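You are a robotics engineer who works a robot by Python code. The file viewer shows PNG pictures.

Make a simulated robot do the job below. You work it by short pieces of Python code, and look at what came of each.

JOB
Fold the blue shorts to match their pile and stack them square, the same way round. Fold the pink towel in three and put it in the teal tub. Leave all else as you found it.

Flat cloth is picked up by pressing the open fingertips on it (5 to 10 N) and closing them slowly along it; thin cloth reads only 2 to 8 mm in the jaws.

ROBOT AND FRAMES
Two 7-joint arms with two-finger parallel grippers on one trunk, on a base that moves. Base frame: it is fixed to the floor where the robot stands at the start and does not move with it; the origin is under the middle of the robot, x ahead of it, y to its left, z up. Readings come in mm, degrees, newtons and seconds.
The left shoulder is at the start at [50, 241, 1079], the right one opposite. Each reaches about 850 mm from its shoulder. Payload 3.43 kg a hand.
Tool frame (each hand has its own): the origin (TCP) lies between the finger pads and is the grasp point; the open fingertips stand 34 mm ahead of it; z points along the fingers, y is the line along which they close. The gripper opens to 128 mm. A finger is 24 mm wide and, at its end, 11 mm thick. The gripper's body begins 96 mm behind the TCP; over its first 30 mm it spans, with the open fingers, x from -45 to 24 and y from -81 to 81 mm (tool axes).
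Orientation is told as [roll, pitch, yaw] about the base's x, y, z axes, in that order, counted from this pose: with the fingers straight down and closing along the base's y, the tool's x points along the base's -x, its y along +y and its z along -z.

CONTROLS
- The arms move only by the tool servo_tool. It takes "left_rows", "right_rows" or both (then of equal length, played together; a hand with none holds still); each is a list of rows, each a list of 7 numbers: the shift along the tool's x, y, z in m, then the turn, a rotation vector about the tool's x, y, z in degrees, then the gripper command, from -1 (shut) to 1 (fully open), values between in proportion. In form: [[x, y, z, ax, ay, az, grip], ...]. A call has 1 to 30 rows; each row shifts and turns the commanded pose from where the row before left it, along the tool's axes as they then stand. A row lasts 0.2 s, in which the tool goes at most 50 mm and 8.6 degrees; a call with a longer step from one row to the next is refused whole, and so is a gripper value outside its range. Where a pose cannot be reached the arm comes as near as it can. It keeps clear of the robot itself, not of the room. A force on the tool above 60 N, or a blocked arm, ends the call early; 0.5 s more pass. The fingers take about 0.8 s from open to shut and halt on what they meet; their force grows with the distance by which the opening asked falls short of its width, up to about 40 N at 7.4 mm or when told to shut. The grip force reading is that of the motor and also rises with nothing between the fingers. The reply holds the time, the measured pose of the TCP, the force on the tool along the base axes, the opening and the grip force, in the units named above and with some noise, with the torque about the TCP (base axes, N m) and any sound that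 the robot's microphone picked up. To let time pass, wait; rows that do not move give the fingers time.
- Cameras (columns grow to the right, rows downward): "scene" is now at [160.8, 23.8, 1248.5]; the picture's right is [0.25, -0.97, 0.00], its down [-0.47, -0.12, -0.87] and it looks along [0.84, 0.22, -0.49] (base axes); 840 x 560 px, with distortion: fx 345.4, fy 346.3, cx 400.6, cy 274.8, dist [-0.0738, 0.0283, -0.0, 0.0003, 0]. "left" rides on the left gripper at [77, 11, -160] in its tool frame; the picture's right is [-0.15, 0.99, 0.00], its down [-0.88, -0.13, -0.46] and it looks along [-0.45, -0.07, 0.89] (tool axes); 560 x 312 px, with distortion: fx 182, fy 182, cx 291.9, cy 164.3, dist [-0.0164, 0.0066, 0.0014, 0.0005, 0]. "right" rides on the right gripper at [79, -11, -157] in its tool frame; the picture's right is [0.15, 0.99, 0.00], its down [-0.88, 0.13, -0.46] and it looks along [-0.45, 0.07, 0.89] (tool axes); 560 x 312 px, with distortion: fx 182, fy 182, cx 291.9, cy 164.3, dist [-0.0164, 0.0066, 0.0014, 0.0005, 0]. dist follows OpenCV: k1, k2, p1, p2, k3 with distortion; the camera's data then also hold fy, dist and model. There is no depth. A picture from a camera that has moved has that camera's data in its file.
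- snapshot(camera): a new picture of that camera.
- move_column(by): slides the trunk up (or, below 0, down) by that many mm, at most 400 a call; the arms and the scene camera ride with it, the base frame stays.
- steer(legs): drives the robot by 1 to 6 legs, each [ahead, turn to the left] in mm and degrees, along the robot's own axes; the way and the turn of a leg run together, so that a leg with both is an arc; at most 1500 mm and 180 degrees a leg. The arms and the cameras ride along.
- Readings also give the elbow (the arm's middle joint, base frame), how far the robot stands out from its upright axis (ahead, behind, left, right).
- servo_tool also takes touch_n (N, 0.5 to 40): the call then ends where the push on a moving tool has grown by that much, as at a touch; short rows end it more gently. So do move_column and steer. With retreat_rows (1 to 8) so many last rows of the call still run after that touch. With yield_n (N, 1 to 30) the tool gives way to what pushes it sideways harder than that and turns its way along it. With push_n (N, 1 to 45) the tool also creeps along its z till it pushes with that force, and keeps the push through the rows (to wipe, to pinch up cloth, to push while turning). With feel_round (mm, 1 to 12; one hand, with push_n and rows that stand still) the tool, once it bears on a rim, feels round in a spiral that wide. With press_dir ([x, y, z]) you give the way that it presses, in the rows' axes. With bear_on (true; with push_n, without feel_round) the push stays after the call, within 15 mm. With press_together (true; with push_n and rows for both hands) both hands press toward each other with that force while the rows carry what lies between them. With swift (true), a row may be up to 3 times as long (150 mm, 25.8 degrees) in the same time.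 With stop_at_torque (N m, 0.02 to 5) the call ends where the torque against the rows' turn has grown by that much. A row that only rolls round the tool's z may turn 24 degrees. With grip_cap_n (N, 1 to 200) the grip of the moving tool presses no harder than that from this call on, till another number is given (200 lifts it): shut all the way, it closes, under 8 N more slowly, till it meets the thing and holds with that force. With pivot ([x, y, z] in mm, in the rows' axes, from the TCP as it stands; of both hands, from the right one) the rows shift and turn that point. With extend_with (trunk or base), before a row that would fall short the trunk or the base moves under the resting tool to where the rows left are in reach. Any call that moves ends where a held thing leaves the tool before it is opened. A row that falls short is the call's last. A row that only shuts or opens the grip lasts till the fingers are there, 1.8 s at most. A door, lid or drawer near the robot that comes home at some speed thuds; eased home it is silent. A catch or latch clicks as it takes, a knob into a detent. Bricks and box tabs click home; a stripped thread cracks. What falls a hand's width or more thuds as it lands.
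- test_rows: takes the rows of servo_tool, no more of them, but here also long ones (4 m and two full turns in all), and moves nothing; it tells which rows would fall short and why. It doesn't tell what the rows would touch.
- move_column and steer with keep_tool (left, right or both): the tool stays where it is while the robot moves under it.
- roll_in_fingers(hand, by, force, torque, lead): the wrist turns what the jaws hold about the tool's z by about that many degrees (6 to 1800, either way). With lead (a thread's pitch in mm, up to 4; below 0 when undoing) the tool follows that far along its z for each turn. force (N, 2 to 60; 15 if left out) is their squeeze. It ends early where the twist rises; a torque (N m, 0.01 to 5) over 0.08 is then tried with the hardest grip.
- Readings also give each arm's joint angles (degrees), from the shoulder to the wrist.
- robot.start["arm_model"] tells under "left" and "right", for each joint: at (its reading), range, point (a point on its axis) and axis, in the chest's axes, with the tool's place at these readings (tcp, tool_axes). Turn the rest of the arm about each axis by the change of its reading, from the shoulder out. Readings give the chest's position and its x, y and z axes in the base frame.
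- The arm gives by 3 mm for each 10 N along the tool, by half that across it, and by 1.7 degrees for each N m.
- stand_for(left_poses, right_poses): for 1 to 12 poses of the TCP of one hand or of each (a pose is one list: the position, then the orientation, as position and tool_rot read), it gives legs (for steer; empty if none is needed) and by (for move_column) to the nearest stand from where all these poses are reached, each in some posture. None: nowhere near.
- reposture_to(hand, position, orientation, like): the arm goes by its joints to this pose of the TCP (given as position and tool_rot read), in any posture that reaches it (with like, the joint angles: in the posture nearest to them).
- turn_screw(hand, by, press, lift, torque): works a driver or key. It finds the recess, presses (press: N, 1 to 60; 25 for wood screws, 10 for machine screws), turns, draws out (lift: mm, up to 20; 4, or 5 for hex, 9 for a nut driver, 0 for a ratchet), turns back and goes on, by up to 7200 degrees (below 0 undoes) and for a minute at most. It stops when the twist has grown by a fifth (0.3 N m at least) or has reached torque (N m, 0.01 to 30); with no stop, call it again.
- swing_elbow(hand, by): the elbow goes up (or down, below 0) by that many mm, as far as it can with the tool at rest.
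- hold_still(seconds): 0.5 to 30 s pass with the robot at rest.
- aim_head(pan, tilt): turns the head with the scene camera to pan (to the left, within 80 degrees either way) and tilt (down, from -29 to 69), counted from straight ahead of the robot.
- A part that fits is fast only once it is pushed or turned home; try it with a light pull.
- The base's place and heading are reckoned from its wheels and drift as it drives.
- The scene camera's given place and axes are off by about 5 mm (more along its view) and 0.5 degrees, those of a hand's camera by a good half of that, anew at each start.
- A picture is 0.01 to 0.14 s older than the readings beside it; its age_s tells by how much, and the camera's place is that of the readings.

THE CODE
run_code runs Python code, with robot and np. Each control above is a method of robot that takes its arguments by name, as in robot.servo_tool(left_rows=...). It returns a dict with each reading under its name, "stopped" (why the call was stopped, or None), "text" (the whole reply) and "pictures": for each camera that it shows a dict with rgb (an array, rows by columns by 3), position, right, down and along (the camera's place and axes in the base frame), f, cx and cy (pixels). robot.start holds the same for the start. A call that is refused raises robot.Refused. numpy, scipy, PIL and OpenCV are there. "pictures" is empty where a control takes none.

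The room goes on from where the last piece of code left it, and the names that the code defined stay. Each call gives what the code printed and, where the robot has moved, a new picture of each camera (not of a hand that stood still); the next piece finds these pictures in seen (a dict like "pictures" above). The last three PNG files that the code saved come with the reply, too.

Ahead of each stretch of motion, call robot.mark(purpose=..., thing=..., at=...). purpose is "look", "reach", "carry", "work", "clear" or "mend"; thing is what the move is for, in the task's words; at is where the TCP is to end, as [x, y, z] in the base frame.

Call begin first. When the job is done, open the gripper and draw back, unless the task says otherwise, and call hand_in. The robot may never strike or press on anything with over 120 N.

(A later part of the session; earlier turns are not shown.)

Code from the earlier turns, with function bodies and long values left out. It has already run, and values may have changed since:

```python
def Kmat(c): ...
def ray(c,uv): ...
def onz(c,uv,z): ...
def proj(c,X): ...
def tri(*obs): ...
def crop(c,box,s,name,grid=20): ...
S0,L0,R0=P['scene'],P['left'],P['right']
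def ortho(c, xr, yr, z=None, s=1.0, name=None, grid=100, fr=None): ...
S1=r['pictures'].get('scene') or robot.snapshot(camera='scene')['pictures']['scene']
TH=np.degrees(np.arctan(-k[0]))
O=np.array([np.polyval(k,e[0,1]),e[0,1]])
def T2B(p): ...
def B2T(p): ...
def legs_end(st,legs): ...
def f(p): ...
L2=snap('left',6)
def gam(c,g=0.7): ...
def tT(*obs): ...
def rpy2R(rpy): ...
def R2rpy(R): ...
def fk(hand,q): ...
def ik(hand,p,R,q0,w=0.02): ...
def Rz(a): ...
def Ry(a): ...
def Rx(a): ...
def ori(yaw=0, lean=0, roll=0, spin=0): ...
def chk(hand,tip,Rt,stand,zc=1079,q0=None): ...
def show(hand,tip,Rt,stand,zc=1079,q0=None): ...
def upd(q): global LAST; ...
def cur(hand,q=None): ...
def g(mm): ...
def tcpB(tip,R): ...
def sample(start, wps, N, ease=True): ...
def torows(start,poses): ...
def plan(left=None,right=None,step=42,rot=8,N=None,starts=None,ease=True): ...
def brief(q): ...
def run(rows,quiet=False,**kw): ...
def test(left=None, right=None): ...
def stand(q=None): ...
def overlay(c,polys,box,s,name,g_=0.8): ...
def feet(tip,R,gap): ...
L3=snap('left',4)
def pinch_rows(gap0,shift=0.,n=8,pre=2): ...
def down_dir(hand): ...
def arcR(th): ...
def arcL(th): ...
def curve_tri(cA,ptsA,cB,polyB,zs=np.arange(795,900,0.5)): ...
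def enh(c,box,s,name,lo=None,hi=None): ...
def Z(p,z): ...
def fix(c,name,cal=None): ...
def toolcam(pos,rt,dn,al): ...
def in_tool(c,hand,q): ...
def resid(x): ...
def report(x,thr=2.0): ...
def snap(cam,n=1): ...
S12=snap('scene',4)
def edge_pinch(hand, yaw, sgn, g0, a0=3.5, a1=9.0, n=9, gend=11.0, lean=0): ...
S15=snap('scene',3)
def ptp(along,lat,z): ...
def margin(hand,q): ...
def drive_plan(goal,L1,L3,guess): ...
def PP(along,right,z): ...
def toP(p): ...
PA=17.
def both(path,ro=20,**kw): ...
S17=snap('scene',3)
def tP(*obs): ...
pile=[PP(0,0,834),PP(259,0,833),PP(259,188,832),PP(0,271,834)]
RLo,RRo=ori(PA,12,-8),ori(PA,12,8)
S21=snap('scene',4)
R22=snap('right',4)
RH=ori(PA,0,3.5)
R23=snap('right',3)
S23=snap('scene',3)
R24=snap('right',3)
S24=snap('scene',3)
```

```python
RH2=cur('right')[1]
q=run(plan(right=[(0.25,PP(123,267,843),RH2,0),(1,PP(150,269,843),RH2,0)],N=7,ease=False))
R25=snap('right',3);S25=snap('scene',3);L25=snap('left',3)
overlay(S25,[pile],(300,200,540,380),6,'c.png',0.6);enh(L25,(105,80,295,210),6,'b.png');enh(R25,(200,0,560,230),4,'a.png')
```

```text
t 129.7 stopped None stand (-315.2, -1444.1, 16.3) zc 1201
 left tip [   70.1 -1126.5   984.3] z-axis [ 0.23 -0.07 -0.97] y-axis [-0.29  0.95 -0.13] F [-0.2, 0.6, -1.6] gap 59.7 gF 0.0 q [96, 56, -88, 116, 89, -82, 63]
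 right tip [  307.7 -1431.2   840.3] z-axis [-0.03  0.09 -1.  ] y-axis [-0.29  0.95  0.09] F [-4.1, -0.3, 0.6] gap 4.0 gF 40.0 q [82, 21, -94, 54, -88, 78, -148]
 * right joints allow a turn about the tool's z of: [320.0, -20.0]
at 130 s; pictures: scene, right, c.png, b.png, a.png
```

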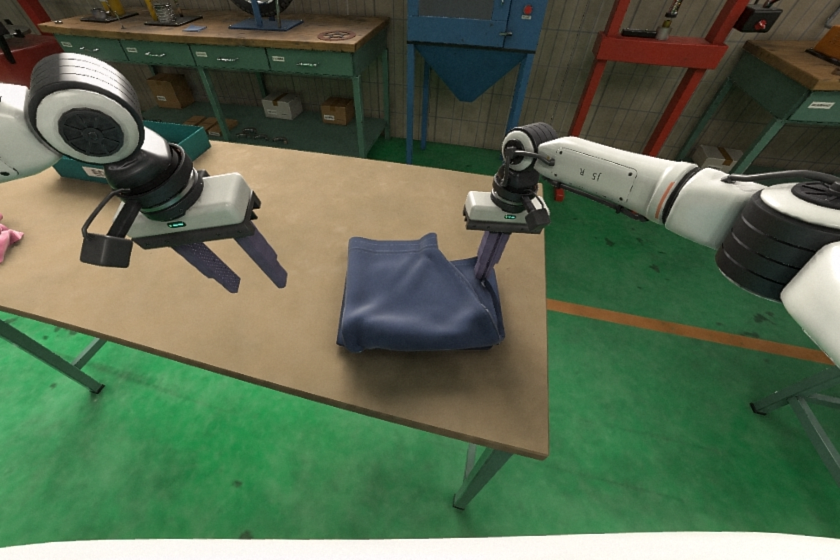

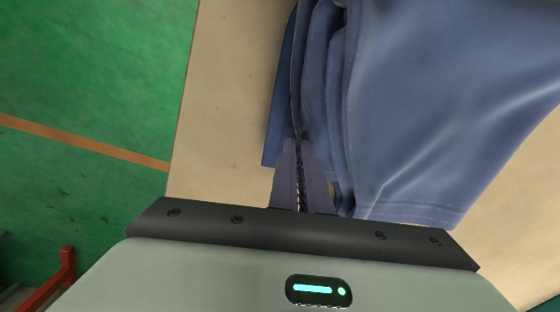

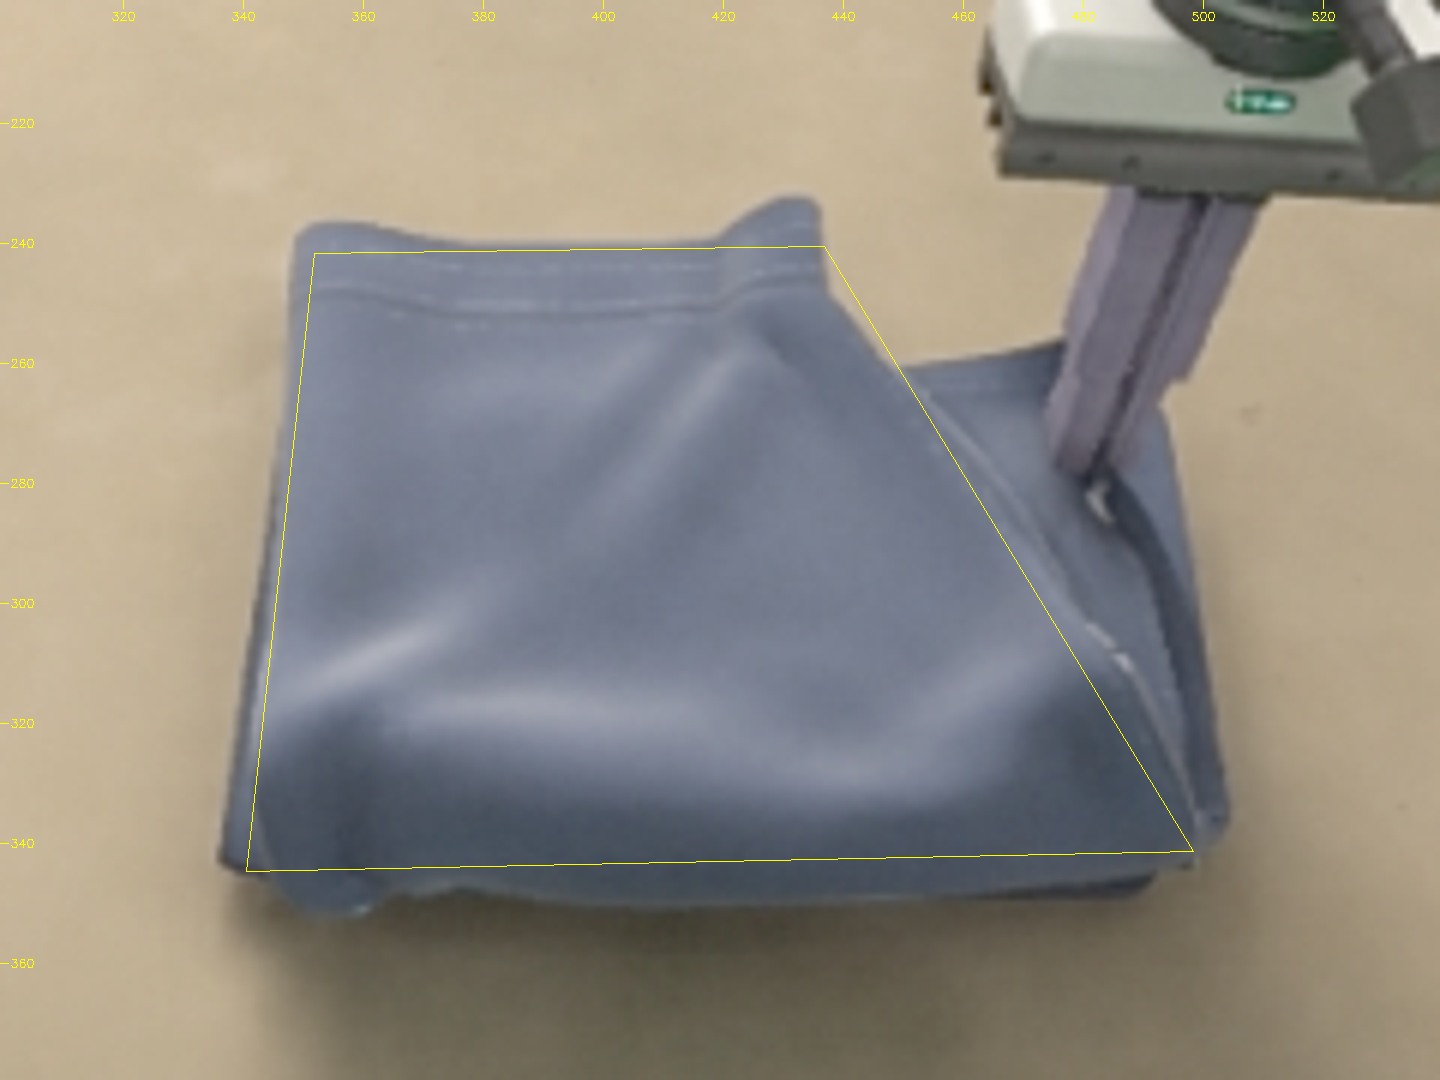

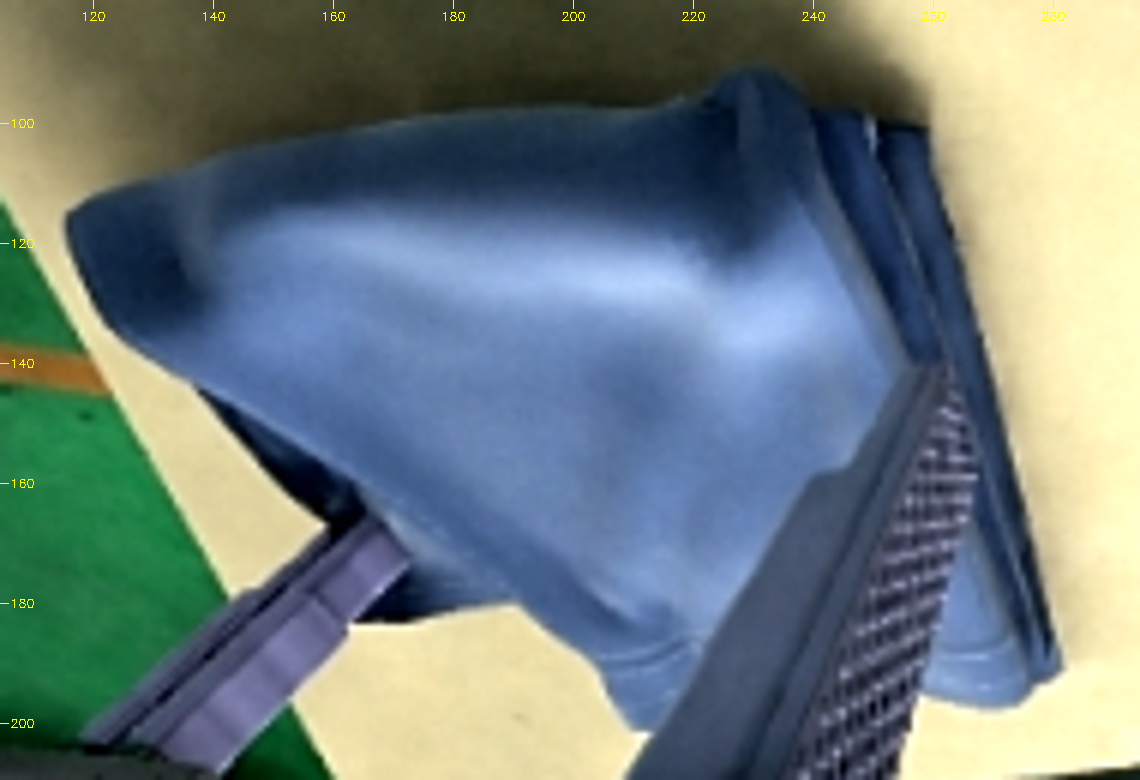

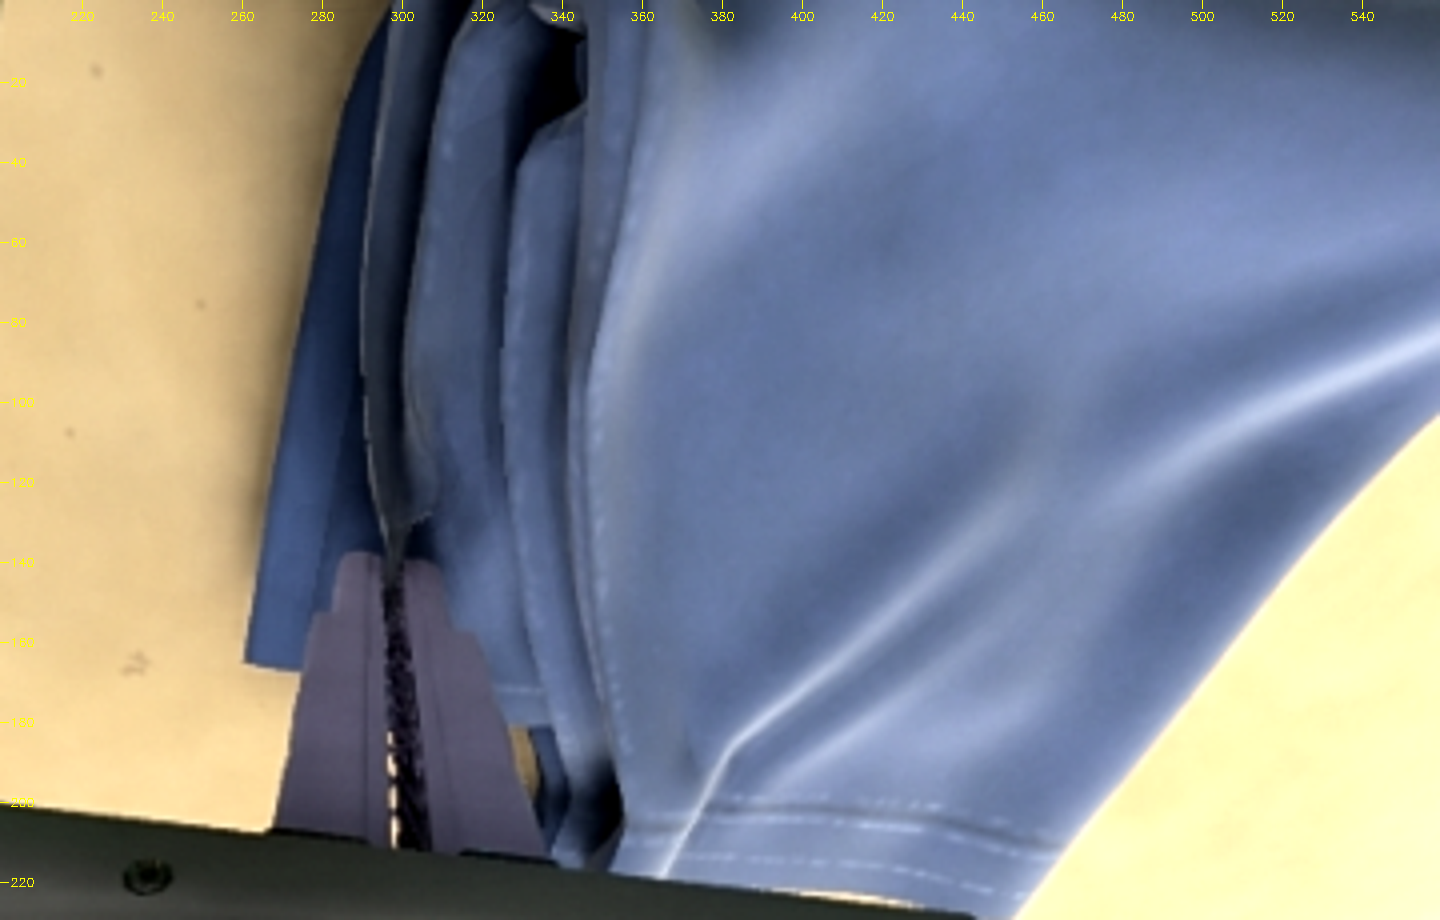

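```python
q=run(plan(right=[(1,PP(159,271,841),RH2,0)],N=3,ease=False),quiet=True)
robot.mark(purpose="clear",thing="blue shorts",at=tcpB(PP(30,370,985),RRo))
p1=PP(159,291,843)
rowsA=plan(right=[(1,p1,RH2,44)],N=4,ease=False);rowsA['right_rows']+=[[0,0,0,0,0,0,g(44)]]
rowsB=plan(right=[(0.3,PP(155,305,890),RH2,46),(1,PP(20,365,985),RRo,60)],starts={'right':(p1,RH2,44)},step=32)
q=run({'right_rows':rowsA['right_rows']+rowsB['right_rows']})
R26=snap('right',3);S26=snap('scene',4);L26=snap('left',3)
overlay(S26,[pile],(300,200,540,380),6,'c.png',0.6);enh(L26,(105,80,295,210),6,'b.png');enh(R26,(280,60,490,210),6,'a.png')
```

```text
t 134.6 stopped None stand (-315.2, -1444.1, 16.3) zc 1201
 left tip [   70.3 -1126.4   984.1] z-axis [ 0.23 -0.07 -0.97] y-axis [-0.29  0.95 -0.13] F [-0.5, 0.9, -1.5] gap 59.7 gF 0.1 q [96, 56, -88, 116, 89, -82, 63]
 right tip [  212.8 -1563.1   984.4] z-axis [ 0.17  0.19 -0.97] y-axis [-0.29  0.95  0.14] F [-2.7, 3.7, -2.0] gap 59.7 gF 0.0 q [94, 64, -87, 113, -90, 82, -130]
 * right joints allow a turn about the tool's z of: [300.0, -40.0]
at 135 s; pictures: scene, right, c.png, b.png, a.png
```

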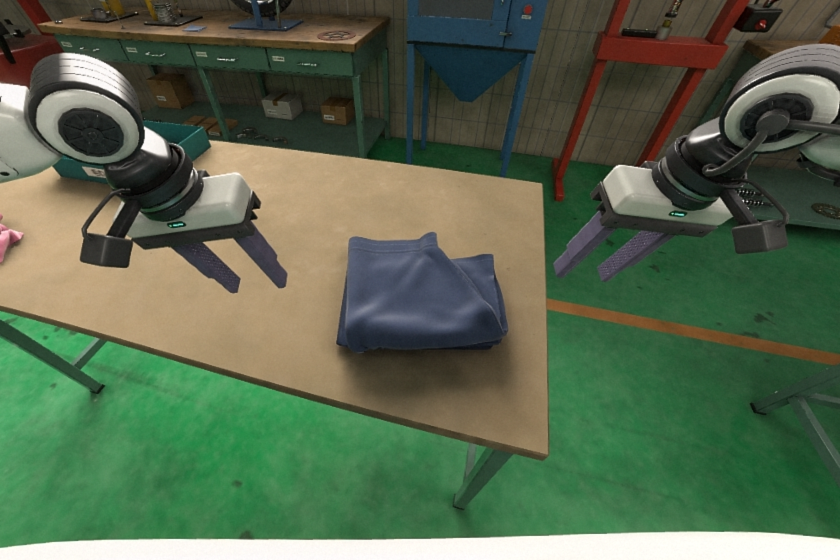

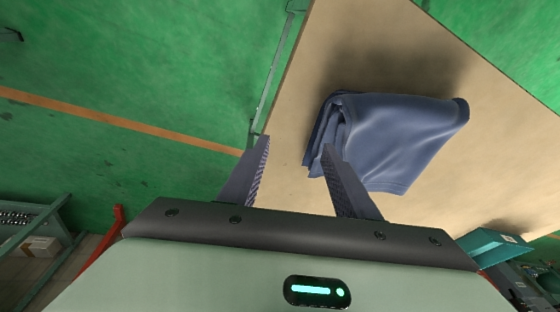

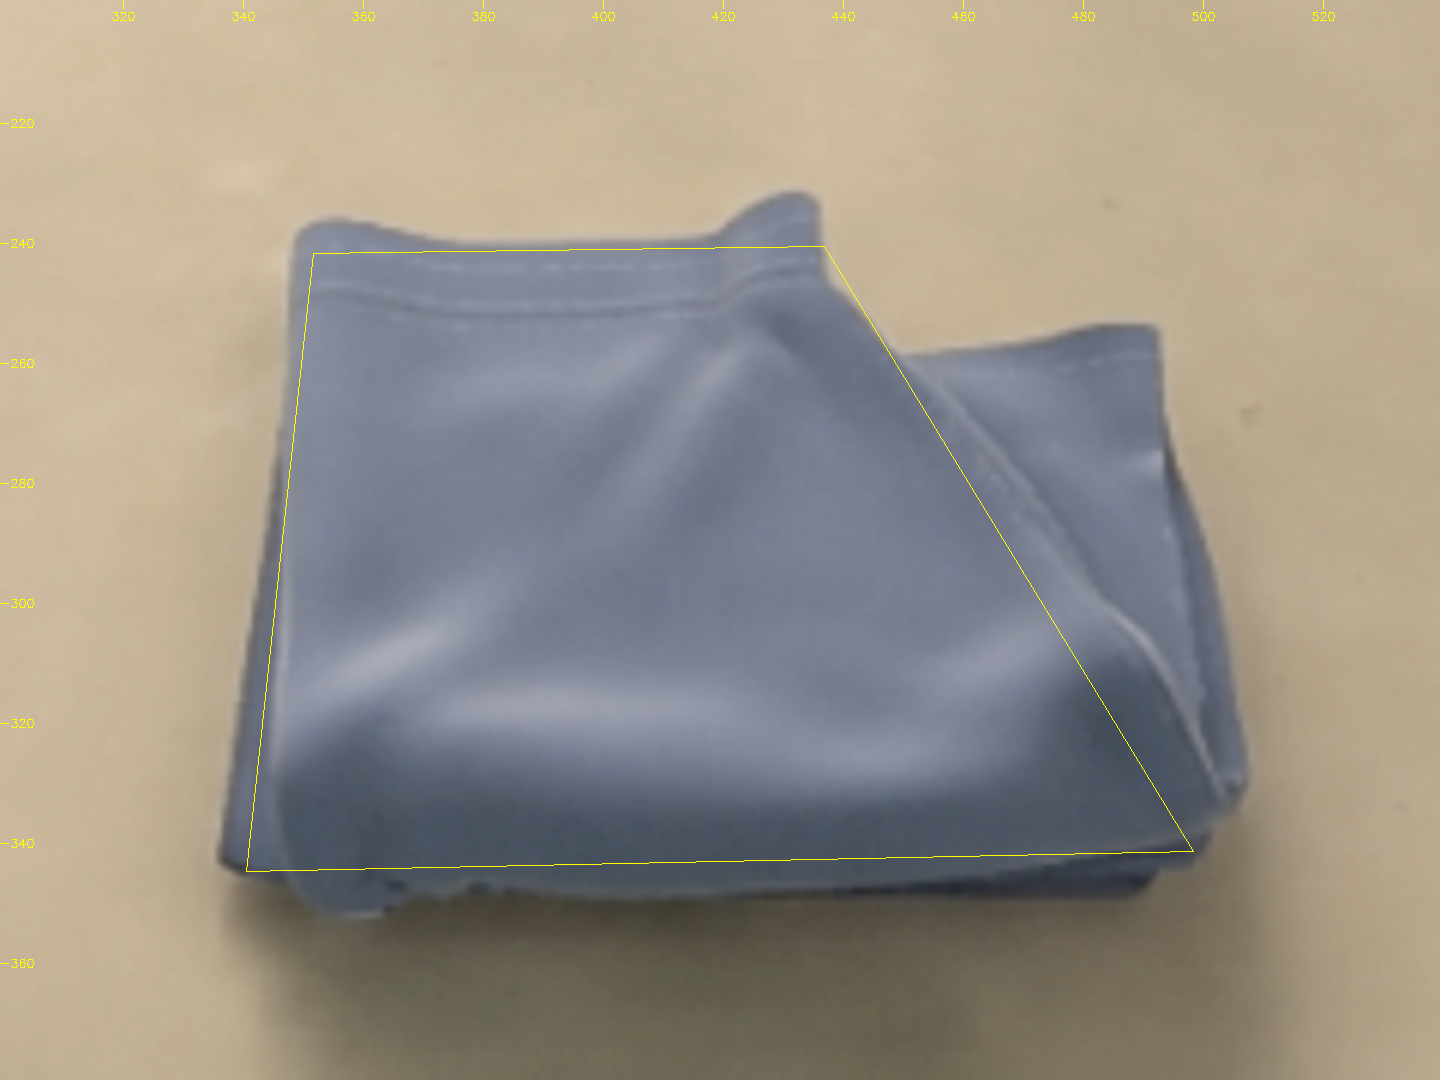

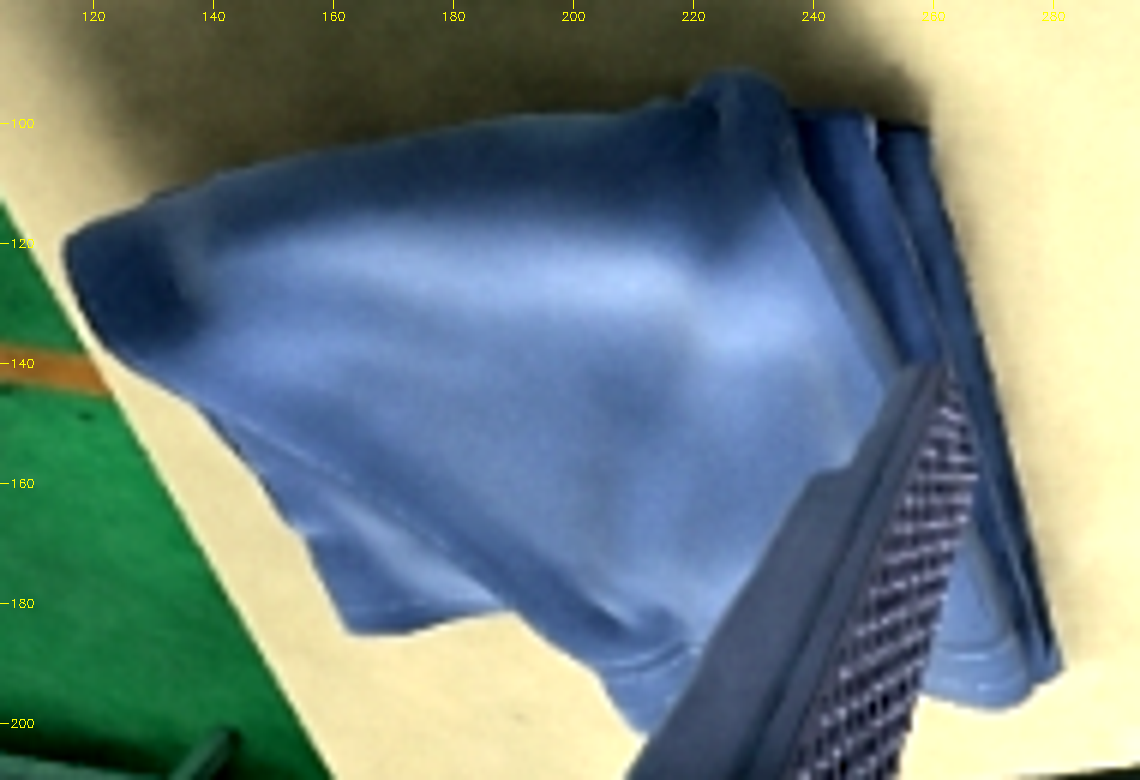

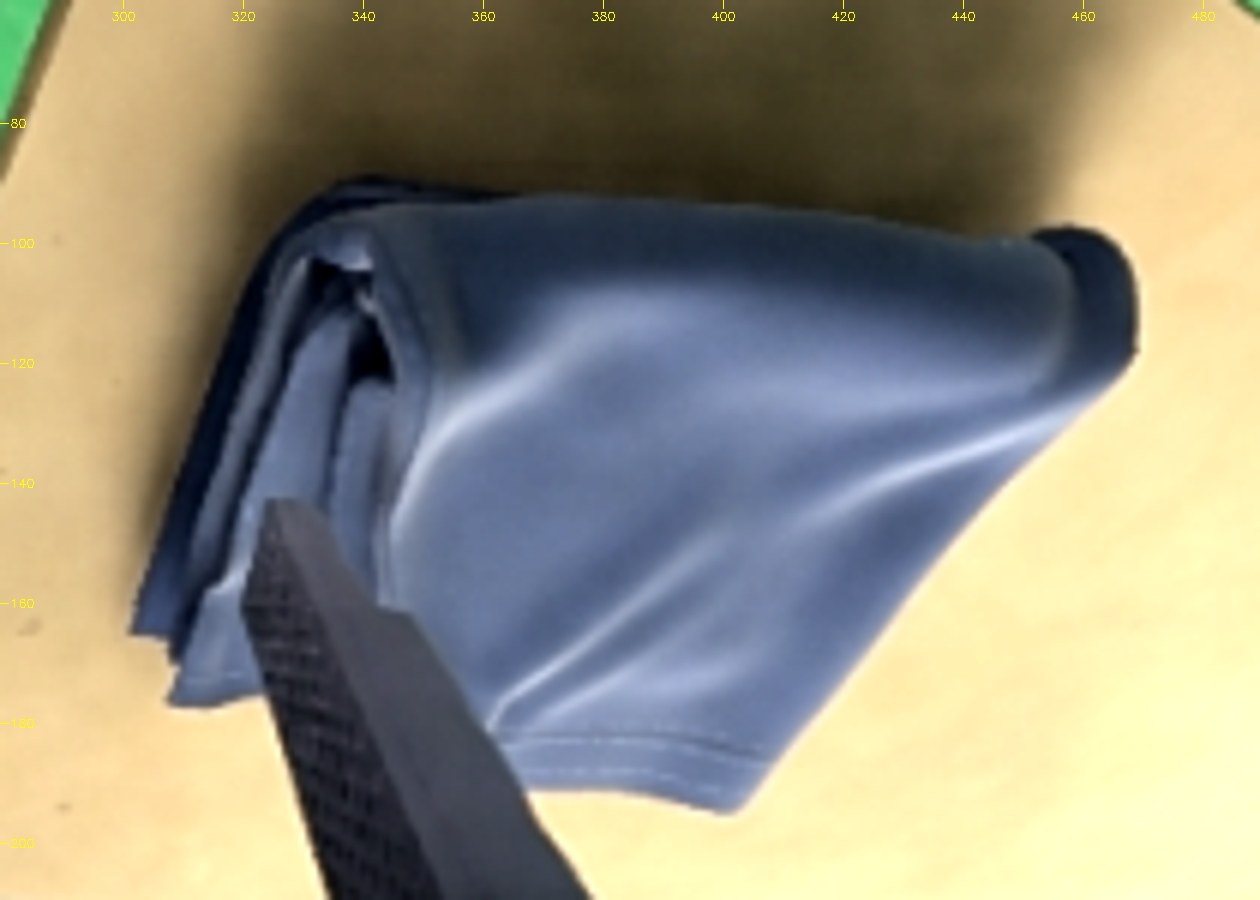

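```python
S15c=S15
def pk(c,box,s,name):
    x0,y0,x1,y1=box;crop(gam(c,0.85),box,s,name)
pk(S15,(0,340,170,510),7,'a.png');pk(L3,(380,0,560,190),7,'b.png');pk(L2,(380,0,560,130),7,'c.png')
print('tub rim',[tT((S15,a),(S12,b)) for a,b in (((113,261),(71,210)),((283,264),(262,212)),((175,184),(151,139)),((313,184),(303,138)))])
print('tub foot',B2T(onz(S15,(133,282),800.5)).round(0),B2T(onz(S15,(292,286),800.5)).round(0),B2T(onz(S15,(316,208),800.5)).round(0))
for z in (870,880,890):print(z,[B2T(onz(S15,a,z)).round(0)[:2].tolist() for a in ((113,261),(283,264),(175,184),(313,184))])
```

```text
tub rim [(array([ 399., -174.,  887.]), [1.9, 1.9]), (array([ 399., -518.,  891.]), [1.4, 1.4]), (array([ 691., -142.,  867.]), [0.8, 0.8]), (array([ 701., -503.,  864.]), [0.0, 0.0])]
tub foot [ 417. -150.  800.] [ 422. -508.  800.] [ 687. -502.  800.]
870 [[413.0, -151.0], [419.0, -508.0], [687.0, -145.0], [692.0, -506.0]]
880 [[404.0, -164.0], [410.0, -513.0], [672.0, -157.0], [677.0, -511.0]]
890 [[395.0, -177.0], [400.0, -519.0], [657.0, -170.0], [662.0, -517.0]]
at 135 s; pictures: a.png, b.png, c.png
```

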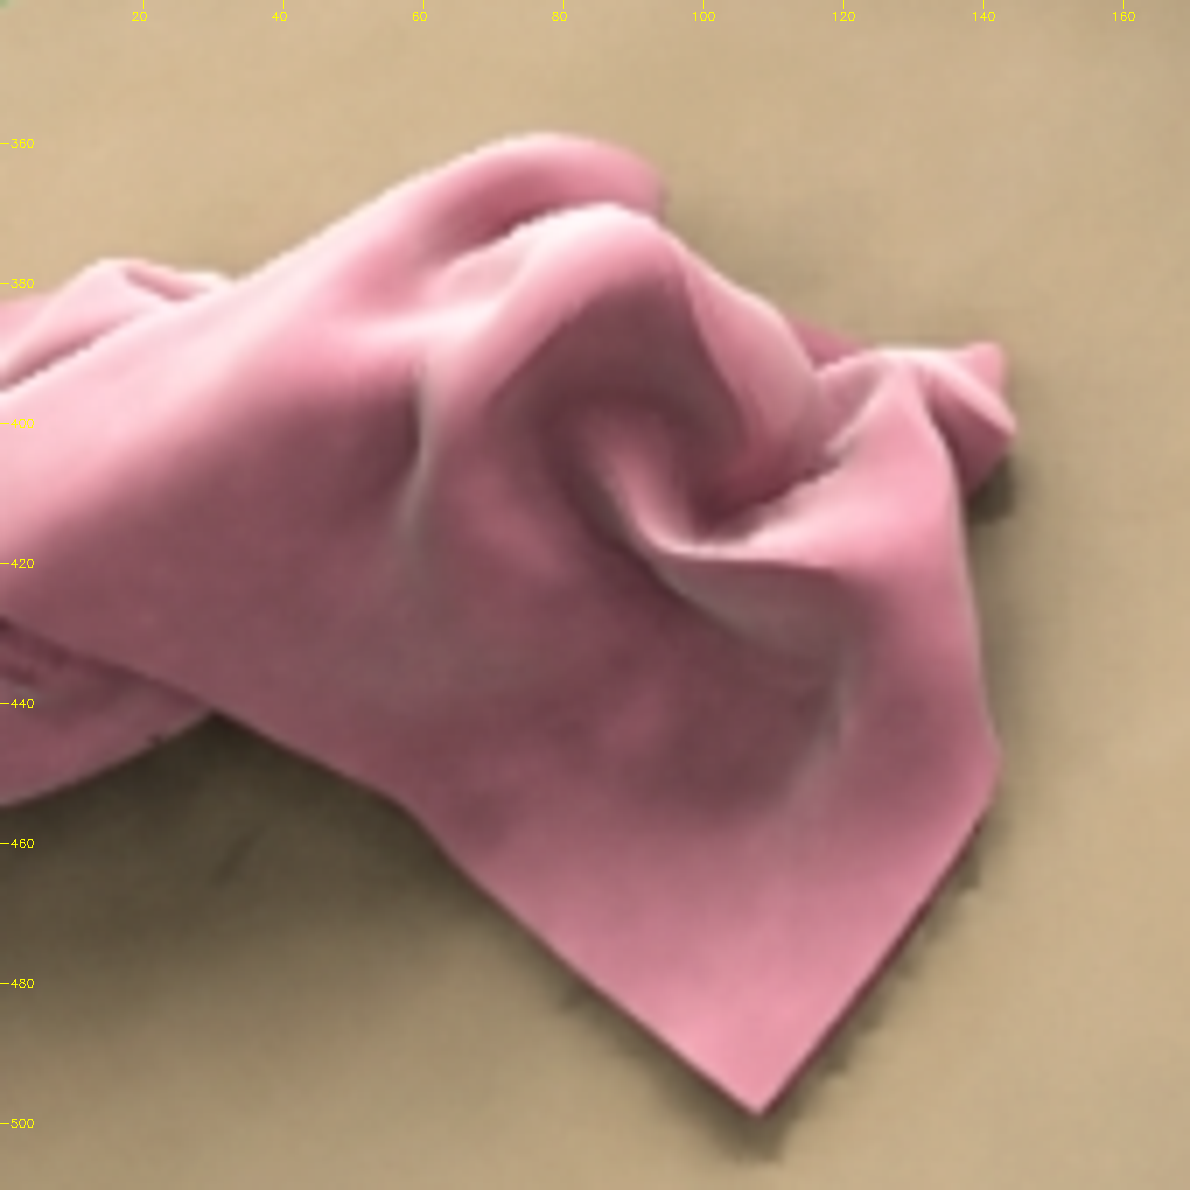

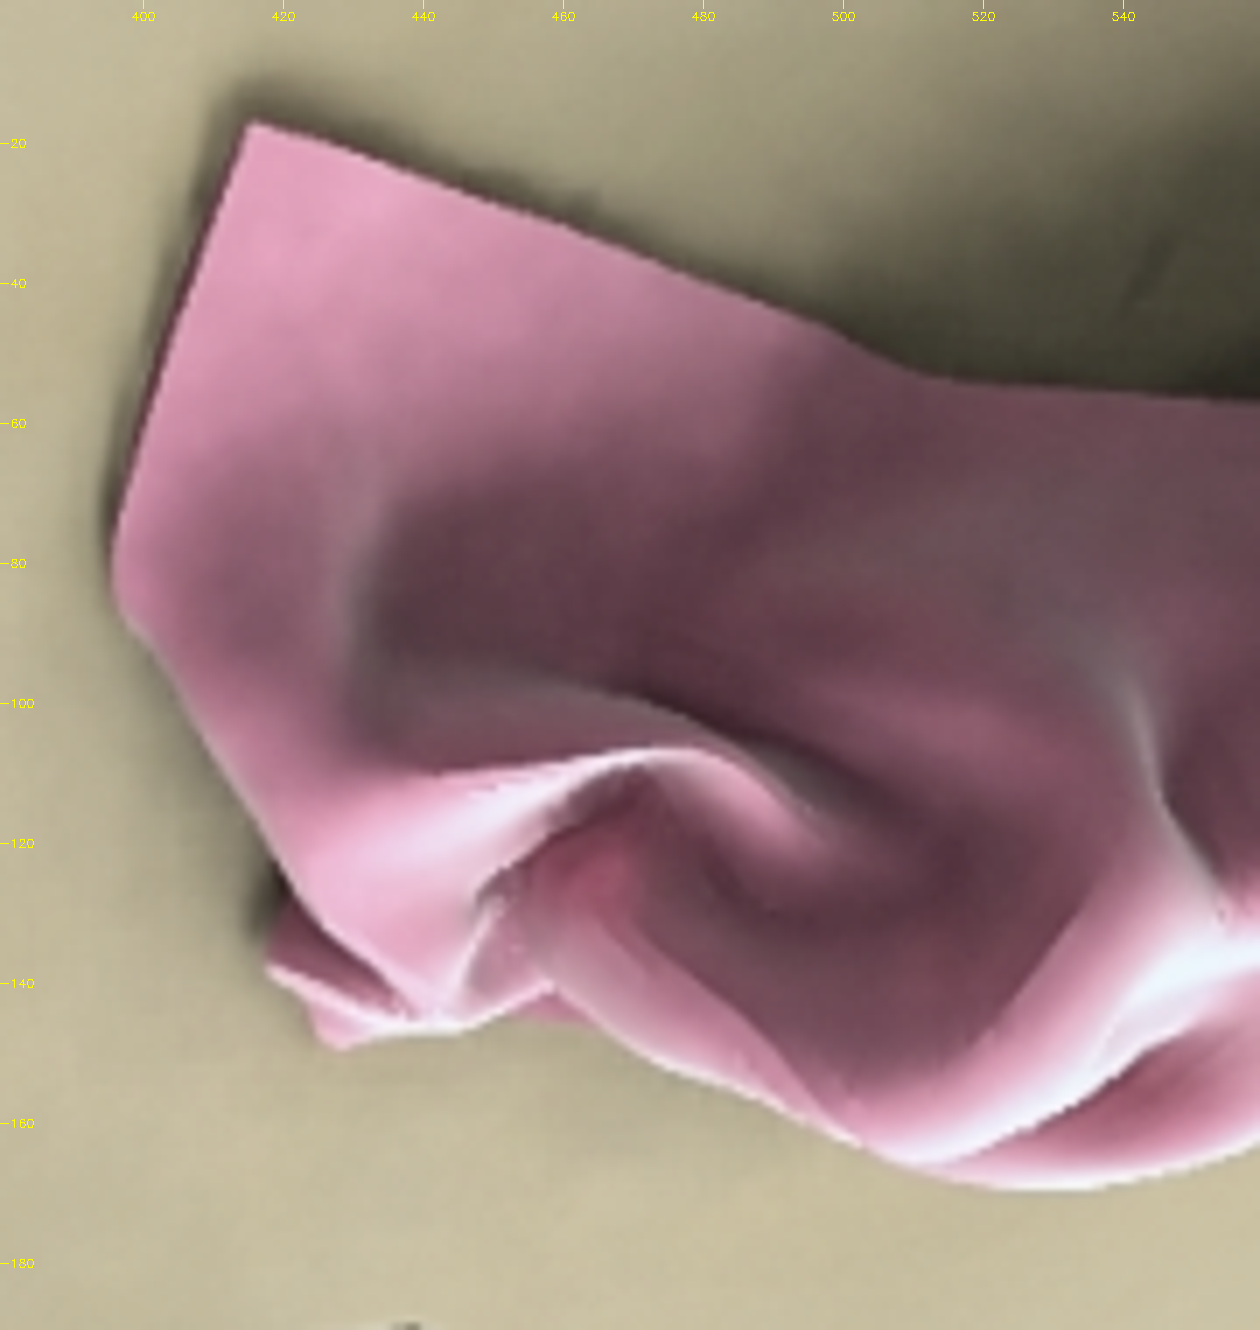

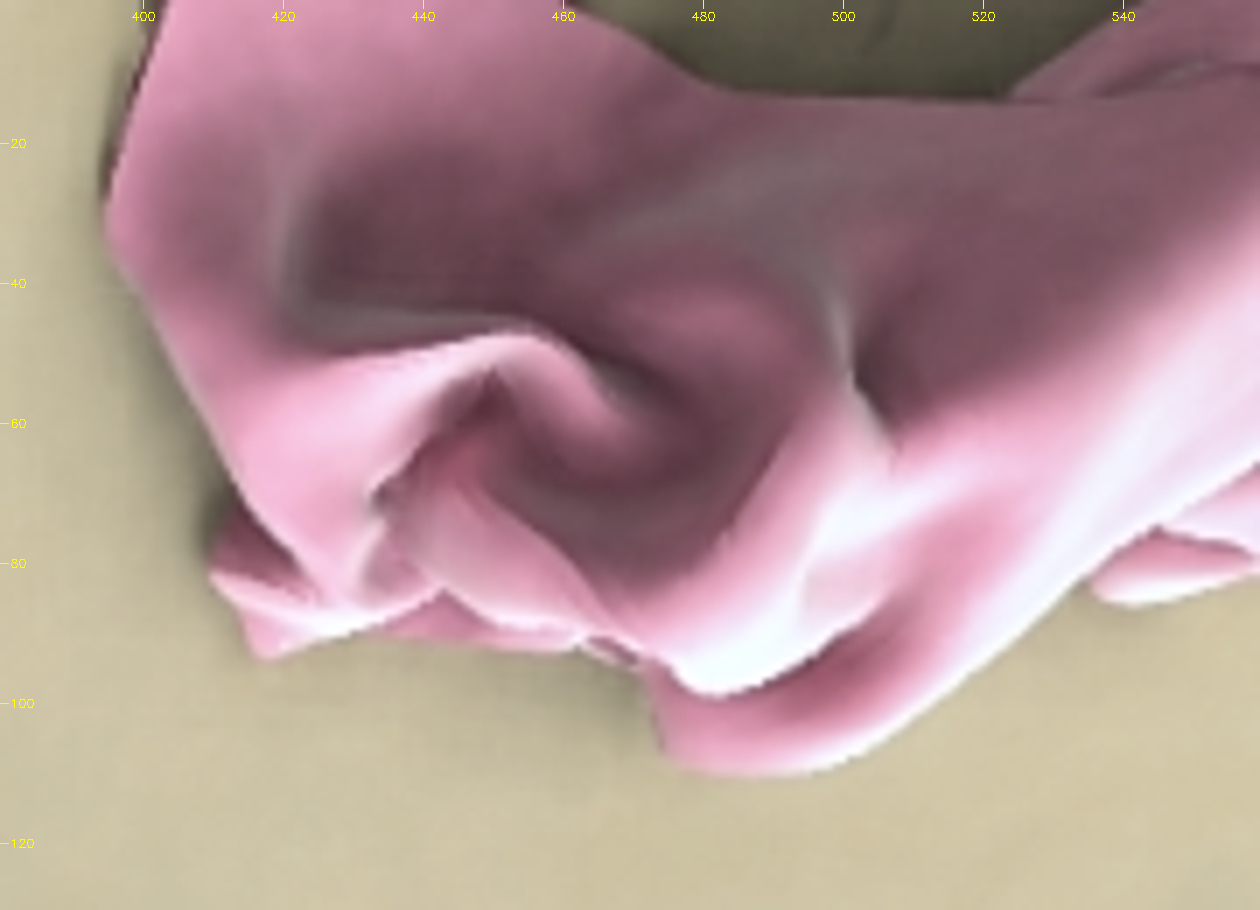

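```python
legs=drive_plan((-235,-400,2),-60,150,[70,950,-85])
robot.mark(purpose="reach",thing="pink towel",at=tcpB([220,-190,984],ori(0,12,-8)))
q=upd(robot.steer(legs=legs));brief(q)
S27=snap('scene',4);L27=snap('left',4);R27=snap('right',4)
```

```text
[-60, 72.6] [ -349. -1489.    89.]
[991.9, 0] [-330. -497.   89.]
[150, -86.9] [-235. -400.    2.]
t 146.6 stopped None stand (-197.8, -403.6, -0.1) zc 1201
 left tip [ 259.3 -208.1  983.9] z-axis [ 0.2  -0.13 -0.97] y-axis [-0.    0.99 -0.13] F [-0.8, -0.2, -3.2] gap 59.7 gF 0.1 q [96, 56, -88, 116, 89, -82, 63]
 right tip [ 271.  -667.   984.2] z-axis [ 0.21  0.14 -0.97] y-axis [-0.    0.99  0.14] F [0.1, 3.8, 0.5] gap 59.7 gF 0.1 q [94, 64, -86, 113, -90, 82, -130]
at 147 s; pictures: scene, right, left
```

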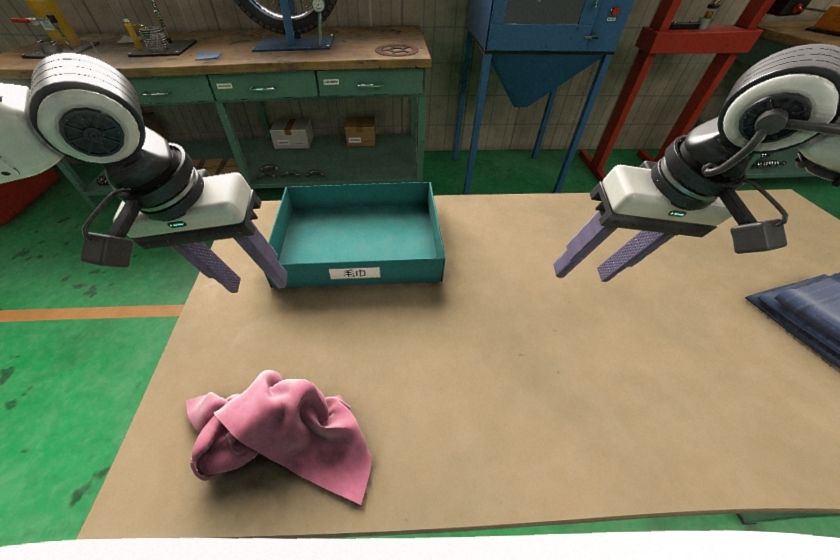

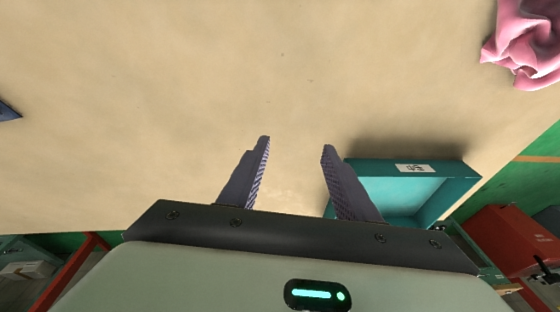

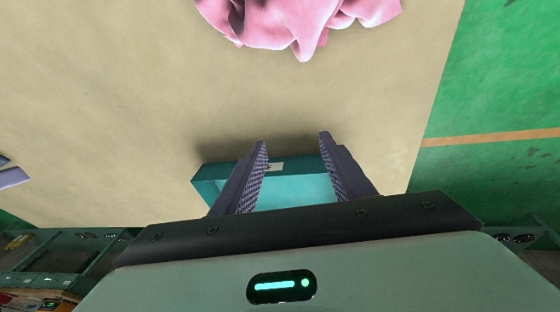

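```python
e=B2T(onz(S27,[(400,531),(600,520),(740,512)],800.5));print('front edge',e.round(0))
e2=B2T(onz(S27,[(80,535),(140,395),(197,277)],800.5));print('left edge',e2.round(0))
print('tub foot',B2T(onz(S27,[(275,287),(442,281)],800.5)).round(0),'rim',B2T(onz(S27,[(444,259),(431,182),(285,186)],866)).round(0))
crop(gam(S27,0.8),(175,355,385,515),7,'a.png');crop(gam(L27,1.2),(185,0,415,75),7,'b.png')
```

```text
front edge [[ -13. -401.  800.]
 [  -8. -669.  800.]
 [  -2. -862.  800.]]
left edge [[-16.  21. 800.]
 [172.  36. 800.]
 [438.  38. 800.]]
tub foot [[ 407. -143.  800.]
 [ 418. -494.  800.]] rim [[ 418. -493.  866.]
 [ 687. -486.  866.]
 [ 680. -122.  866.]]
at 147 s; pictures: a.png, b.png
```

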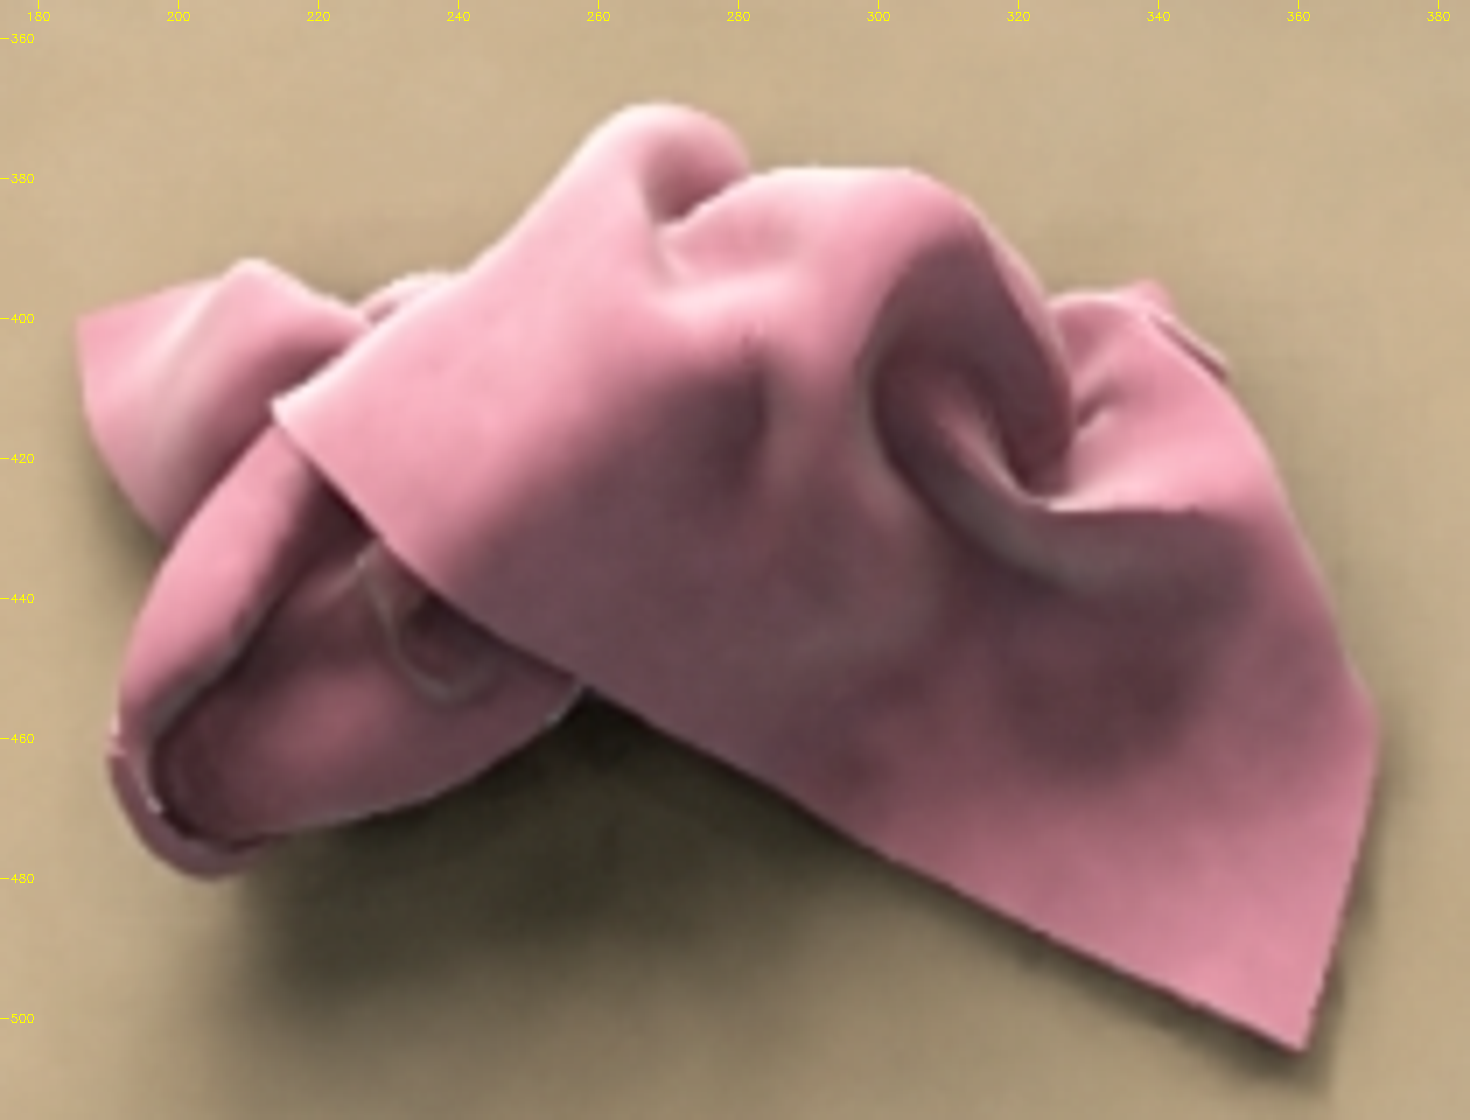

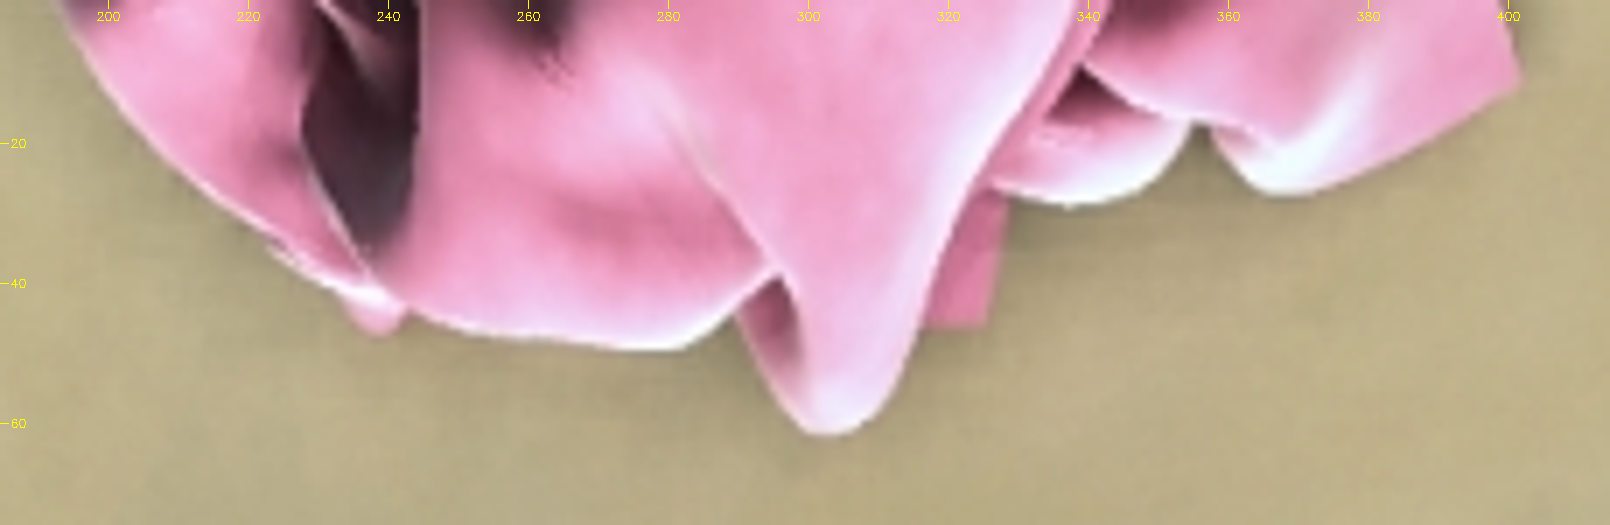

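```python
O_old,TH_old=O.copy(),TH
# new table frame for the present wheel reckoning
tubB=onz(S27,(442,281),800.5);fe=onz(S27,[(400,531),(600,520),(740,512)],800.5)
TH=TH_old+0.9
a=np.radians(TH);O=tubB[:2]-np.array([np.cos(a)*422-np.sin(a)*-508,np.sin(a)*422+np.cos(a)*-508])
print(B2T(fe).round(0),stand())
def old2new(c):
    d=dict(c);Ro=Rz(TH-TH_old);d['position']=Ro@(c['position']-np.r_[O_old,0])+np.r_[O,0]
    for k in('right','down','along'):d[k]=Ro@c[k]
    return d
S0n,R0n,L2n,L3n,S15n,S1n=[old2new(c) for c in (fix(S0,'scene'),fix(R0,'right'),fix(L2,'left'),fix(L3,'left'),S15,fix(S1,'scene'))]
print('A',tT((S27,(361,504.5)),(L3n,(415.5,17)),(S15n,(108,499))),B2T(onz(S27,(361,504.5),803)).round(0))
print('B',tT((S27,(213,412)),(S0n,(306.5,340.5))),tT((S27,(213,412)),(R0n,(508,197))))
print('C',tT((S27,(186,400)),(L27,(402,12))));print('D',B2T(onz(L27,(325,46),803)).round(0))
print('edge');_=curve_tri(S27,[(230,433),(245,445),(258,452),(280,464),(300,476)],S15n,[(0,428),(30,441),(57,454),(80,476),(108,499)],np.arange(795,900,.5))
_=curve_tri(S27,[(220,419),(230,433),(245,445),(258,452),(280,464),(300,476)],R0n,[(392,157),(430,161),(465,171),(490,184),(507,195)],np.arange(795,900,.5))
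crop(gam(R0,0.9),(380,140,540,230),9,'a.png')
```

```text
[[  -8. -408.  800.]
 [  -6. -676.  800.]
 [  -3. -870.  800.]] (-192.1, -407.8, -1.0)
A (array([  24., -356.,  813.]), [2.2, 2.4, 1.7]) [  23. -356.  803.]
B (array([ 127., -151.,  872.]), [1.5, 1.5]) (array([ 135., -153.,  867.]), [8.1, 8.1])
C (array([171., -66., 813.]), [1.4, 1.4])
D [ 198. -174.  803.]
edge
(230, 433) [ 103. -177.  862.] 6.7
(245, 445) [  90. -197.  850.] 0.0
(258, 452) [  85. -211.  834.] 0.1
(280, 464) [  75. -237.  807.] 0.1
(300, 476) [  60. -268.  804.] 0.2
(220, 419) [ 144. -125.  800.] 6.9
(230, 433) [ 111. -165.  836.] 7.4
(245, 445) [  79. -213.  888.] 4.6
(258, 452) [  68. -237.  900.] 0.6
(280, 464) [  69. -246.  836.] 0.1
(300, 476) [  55. -275.  830.] 0.1
at 147 s; pictures: a.png
```

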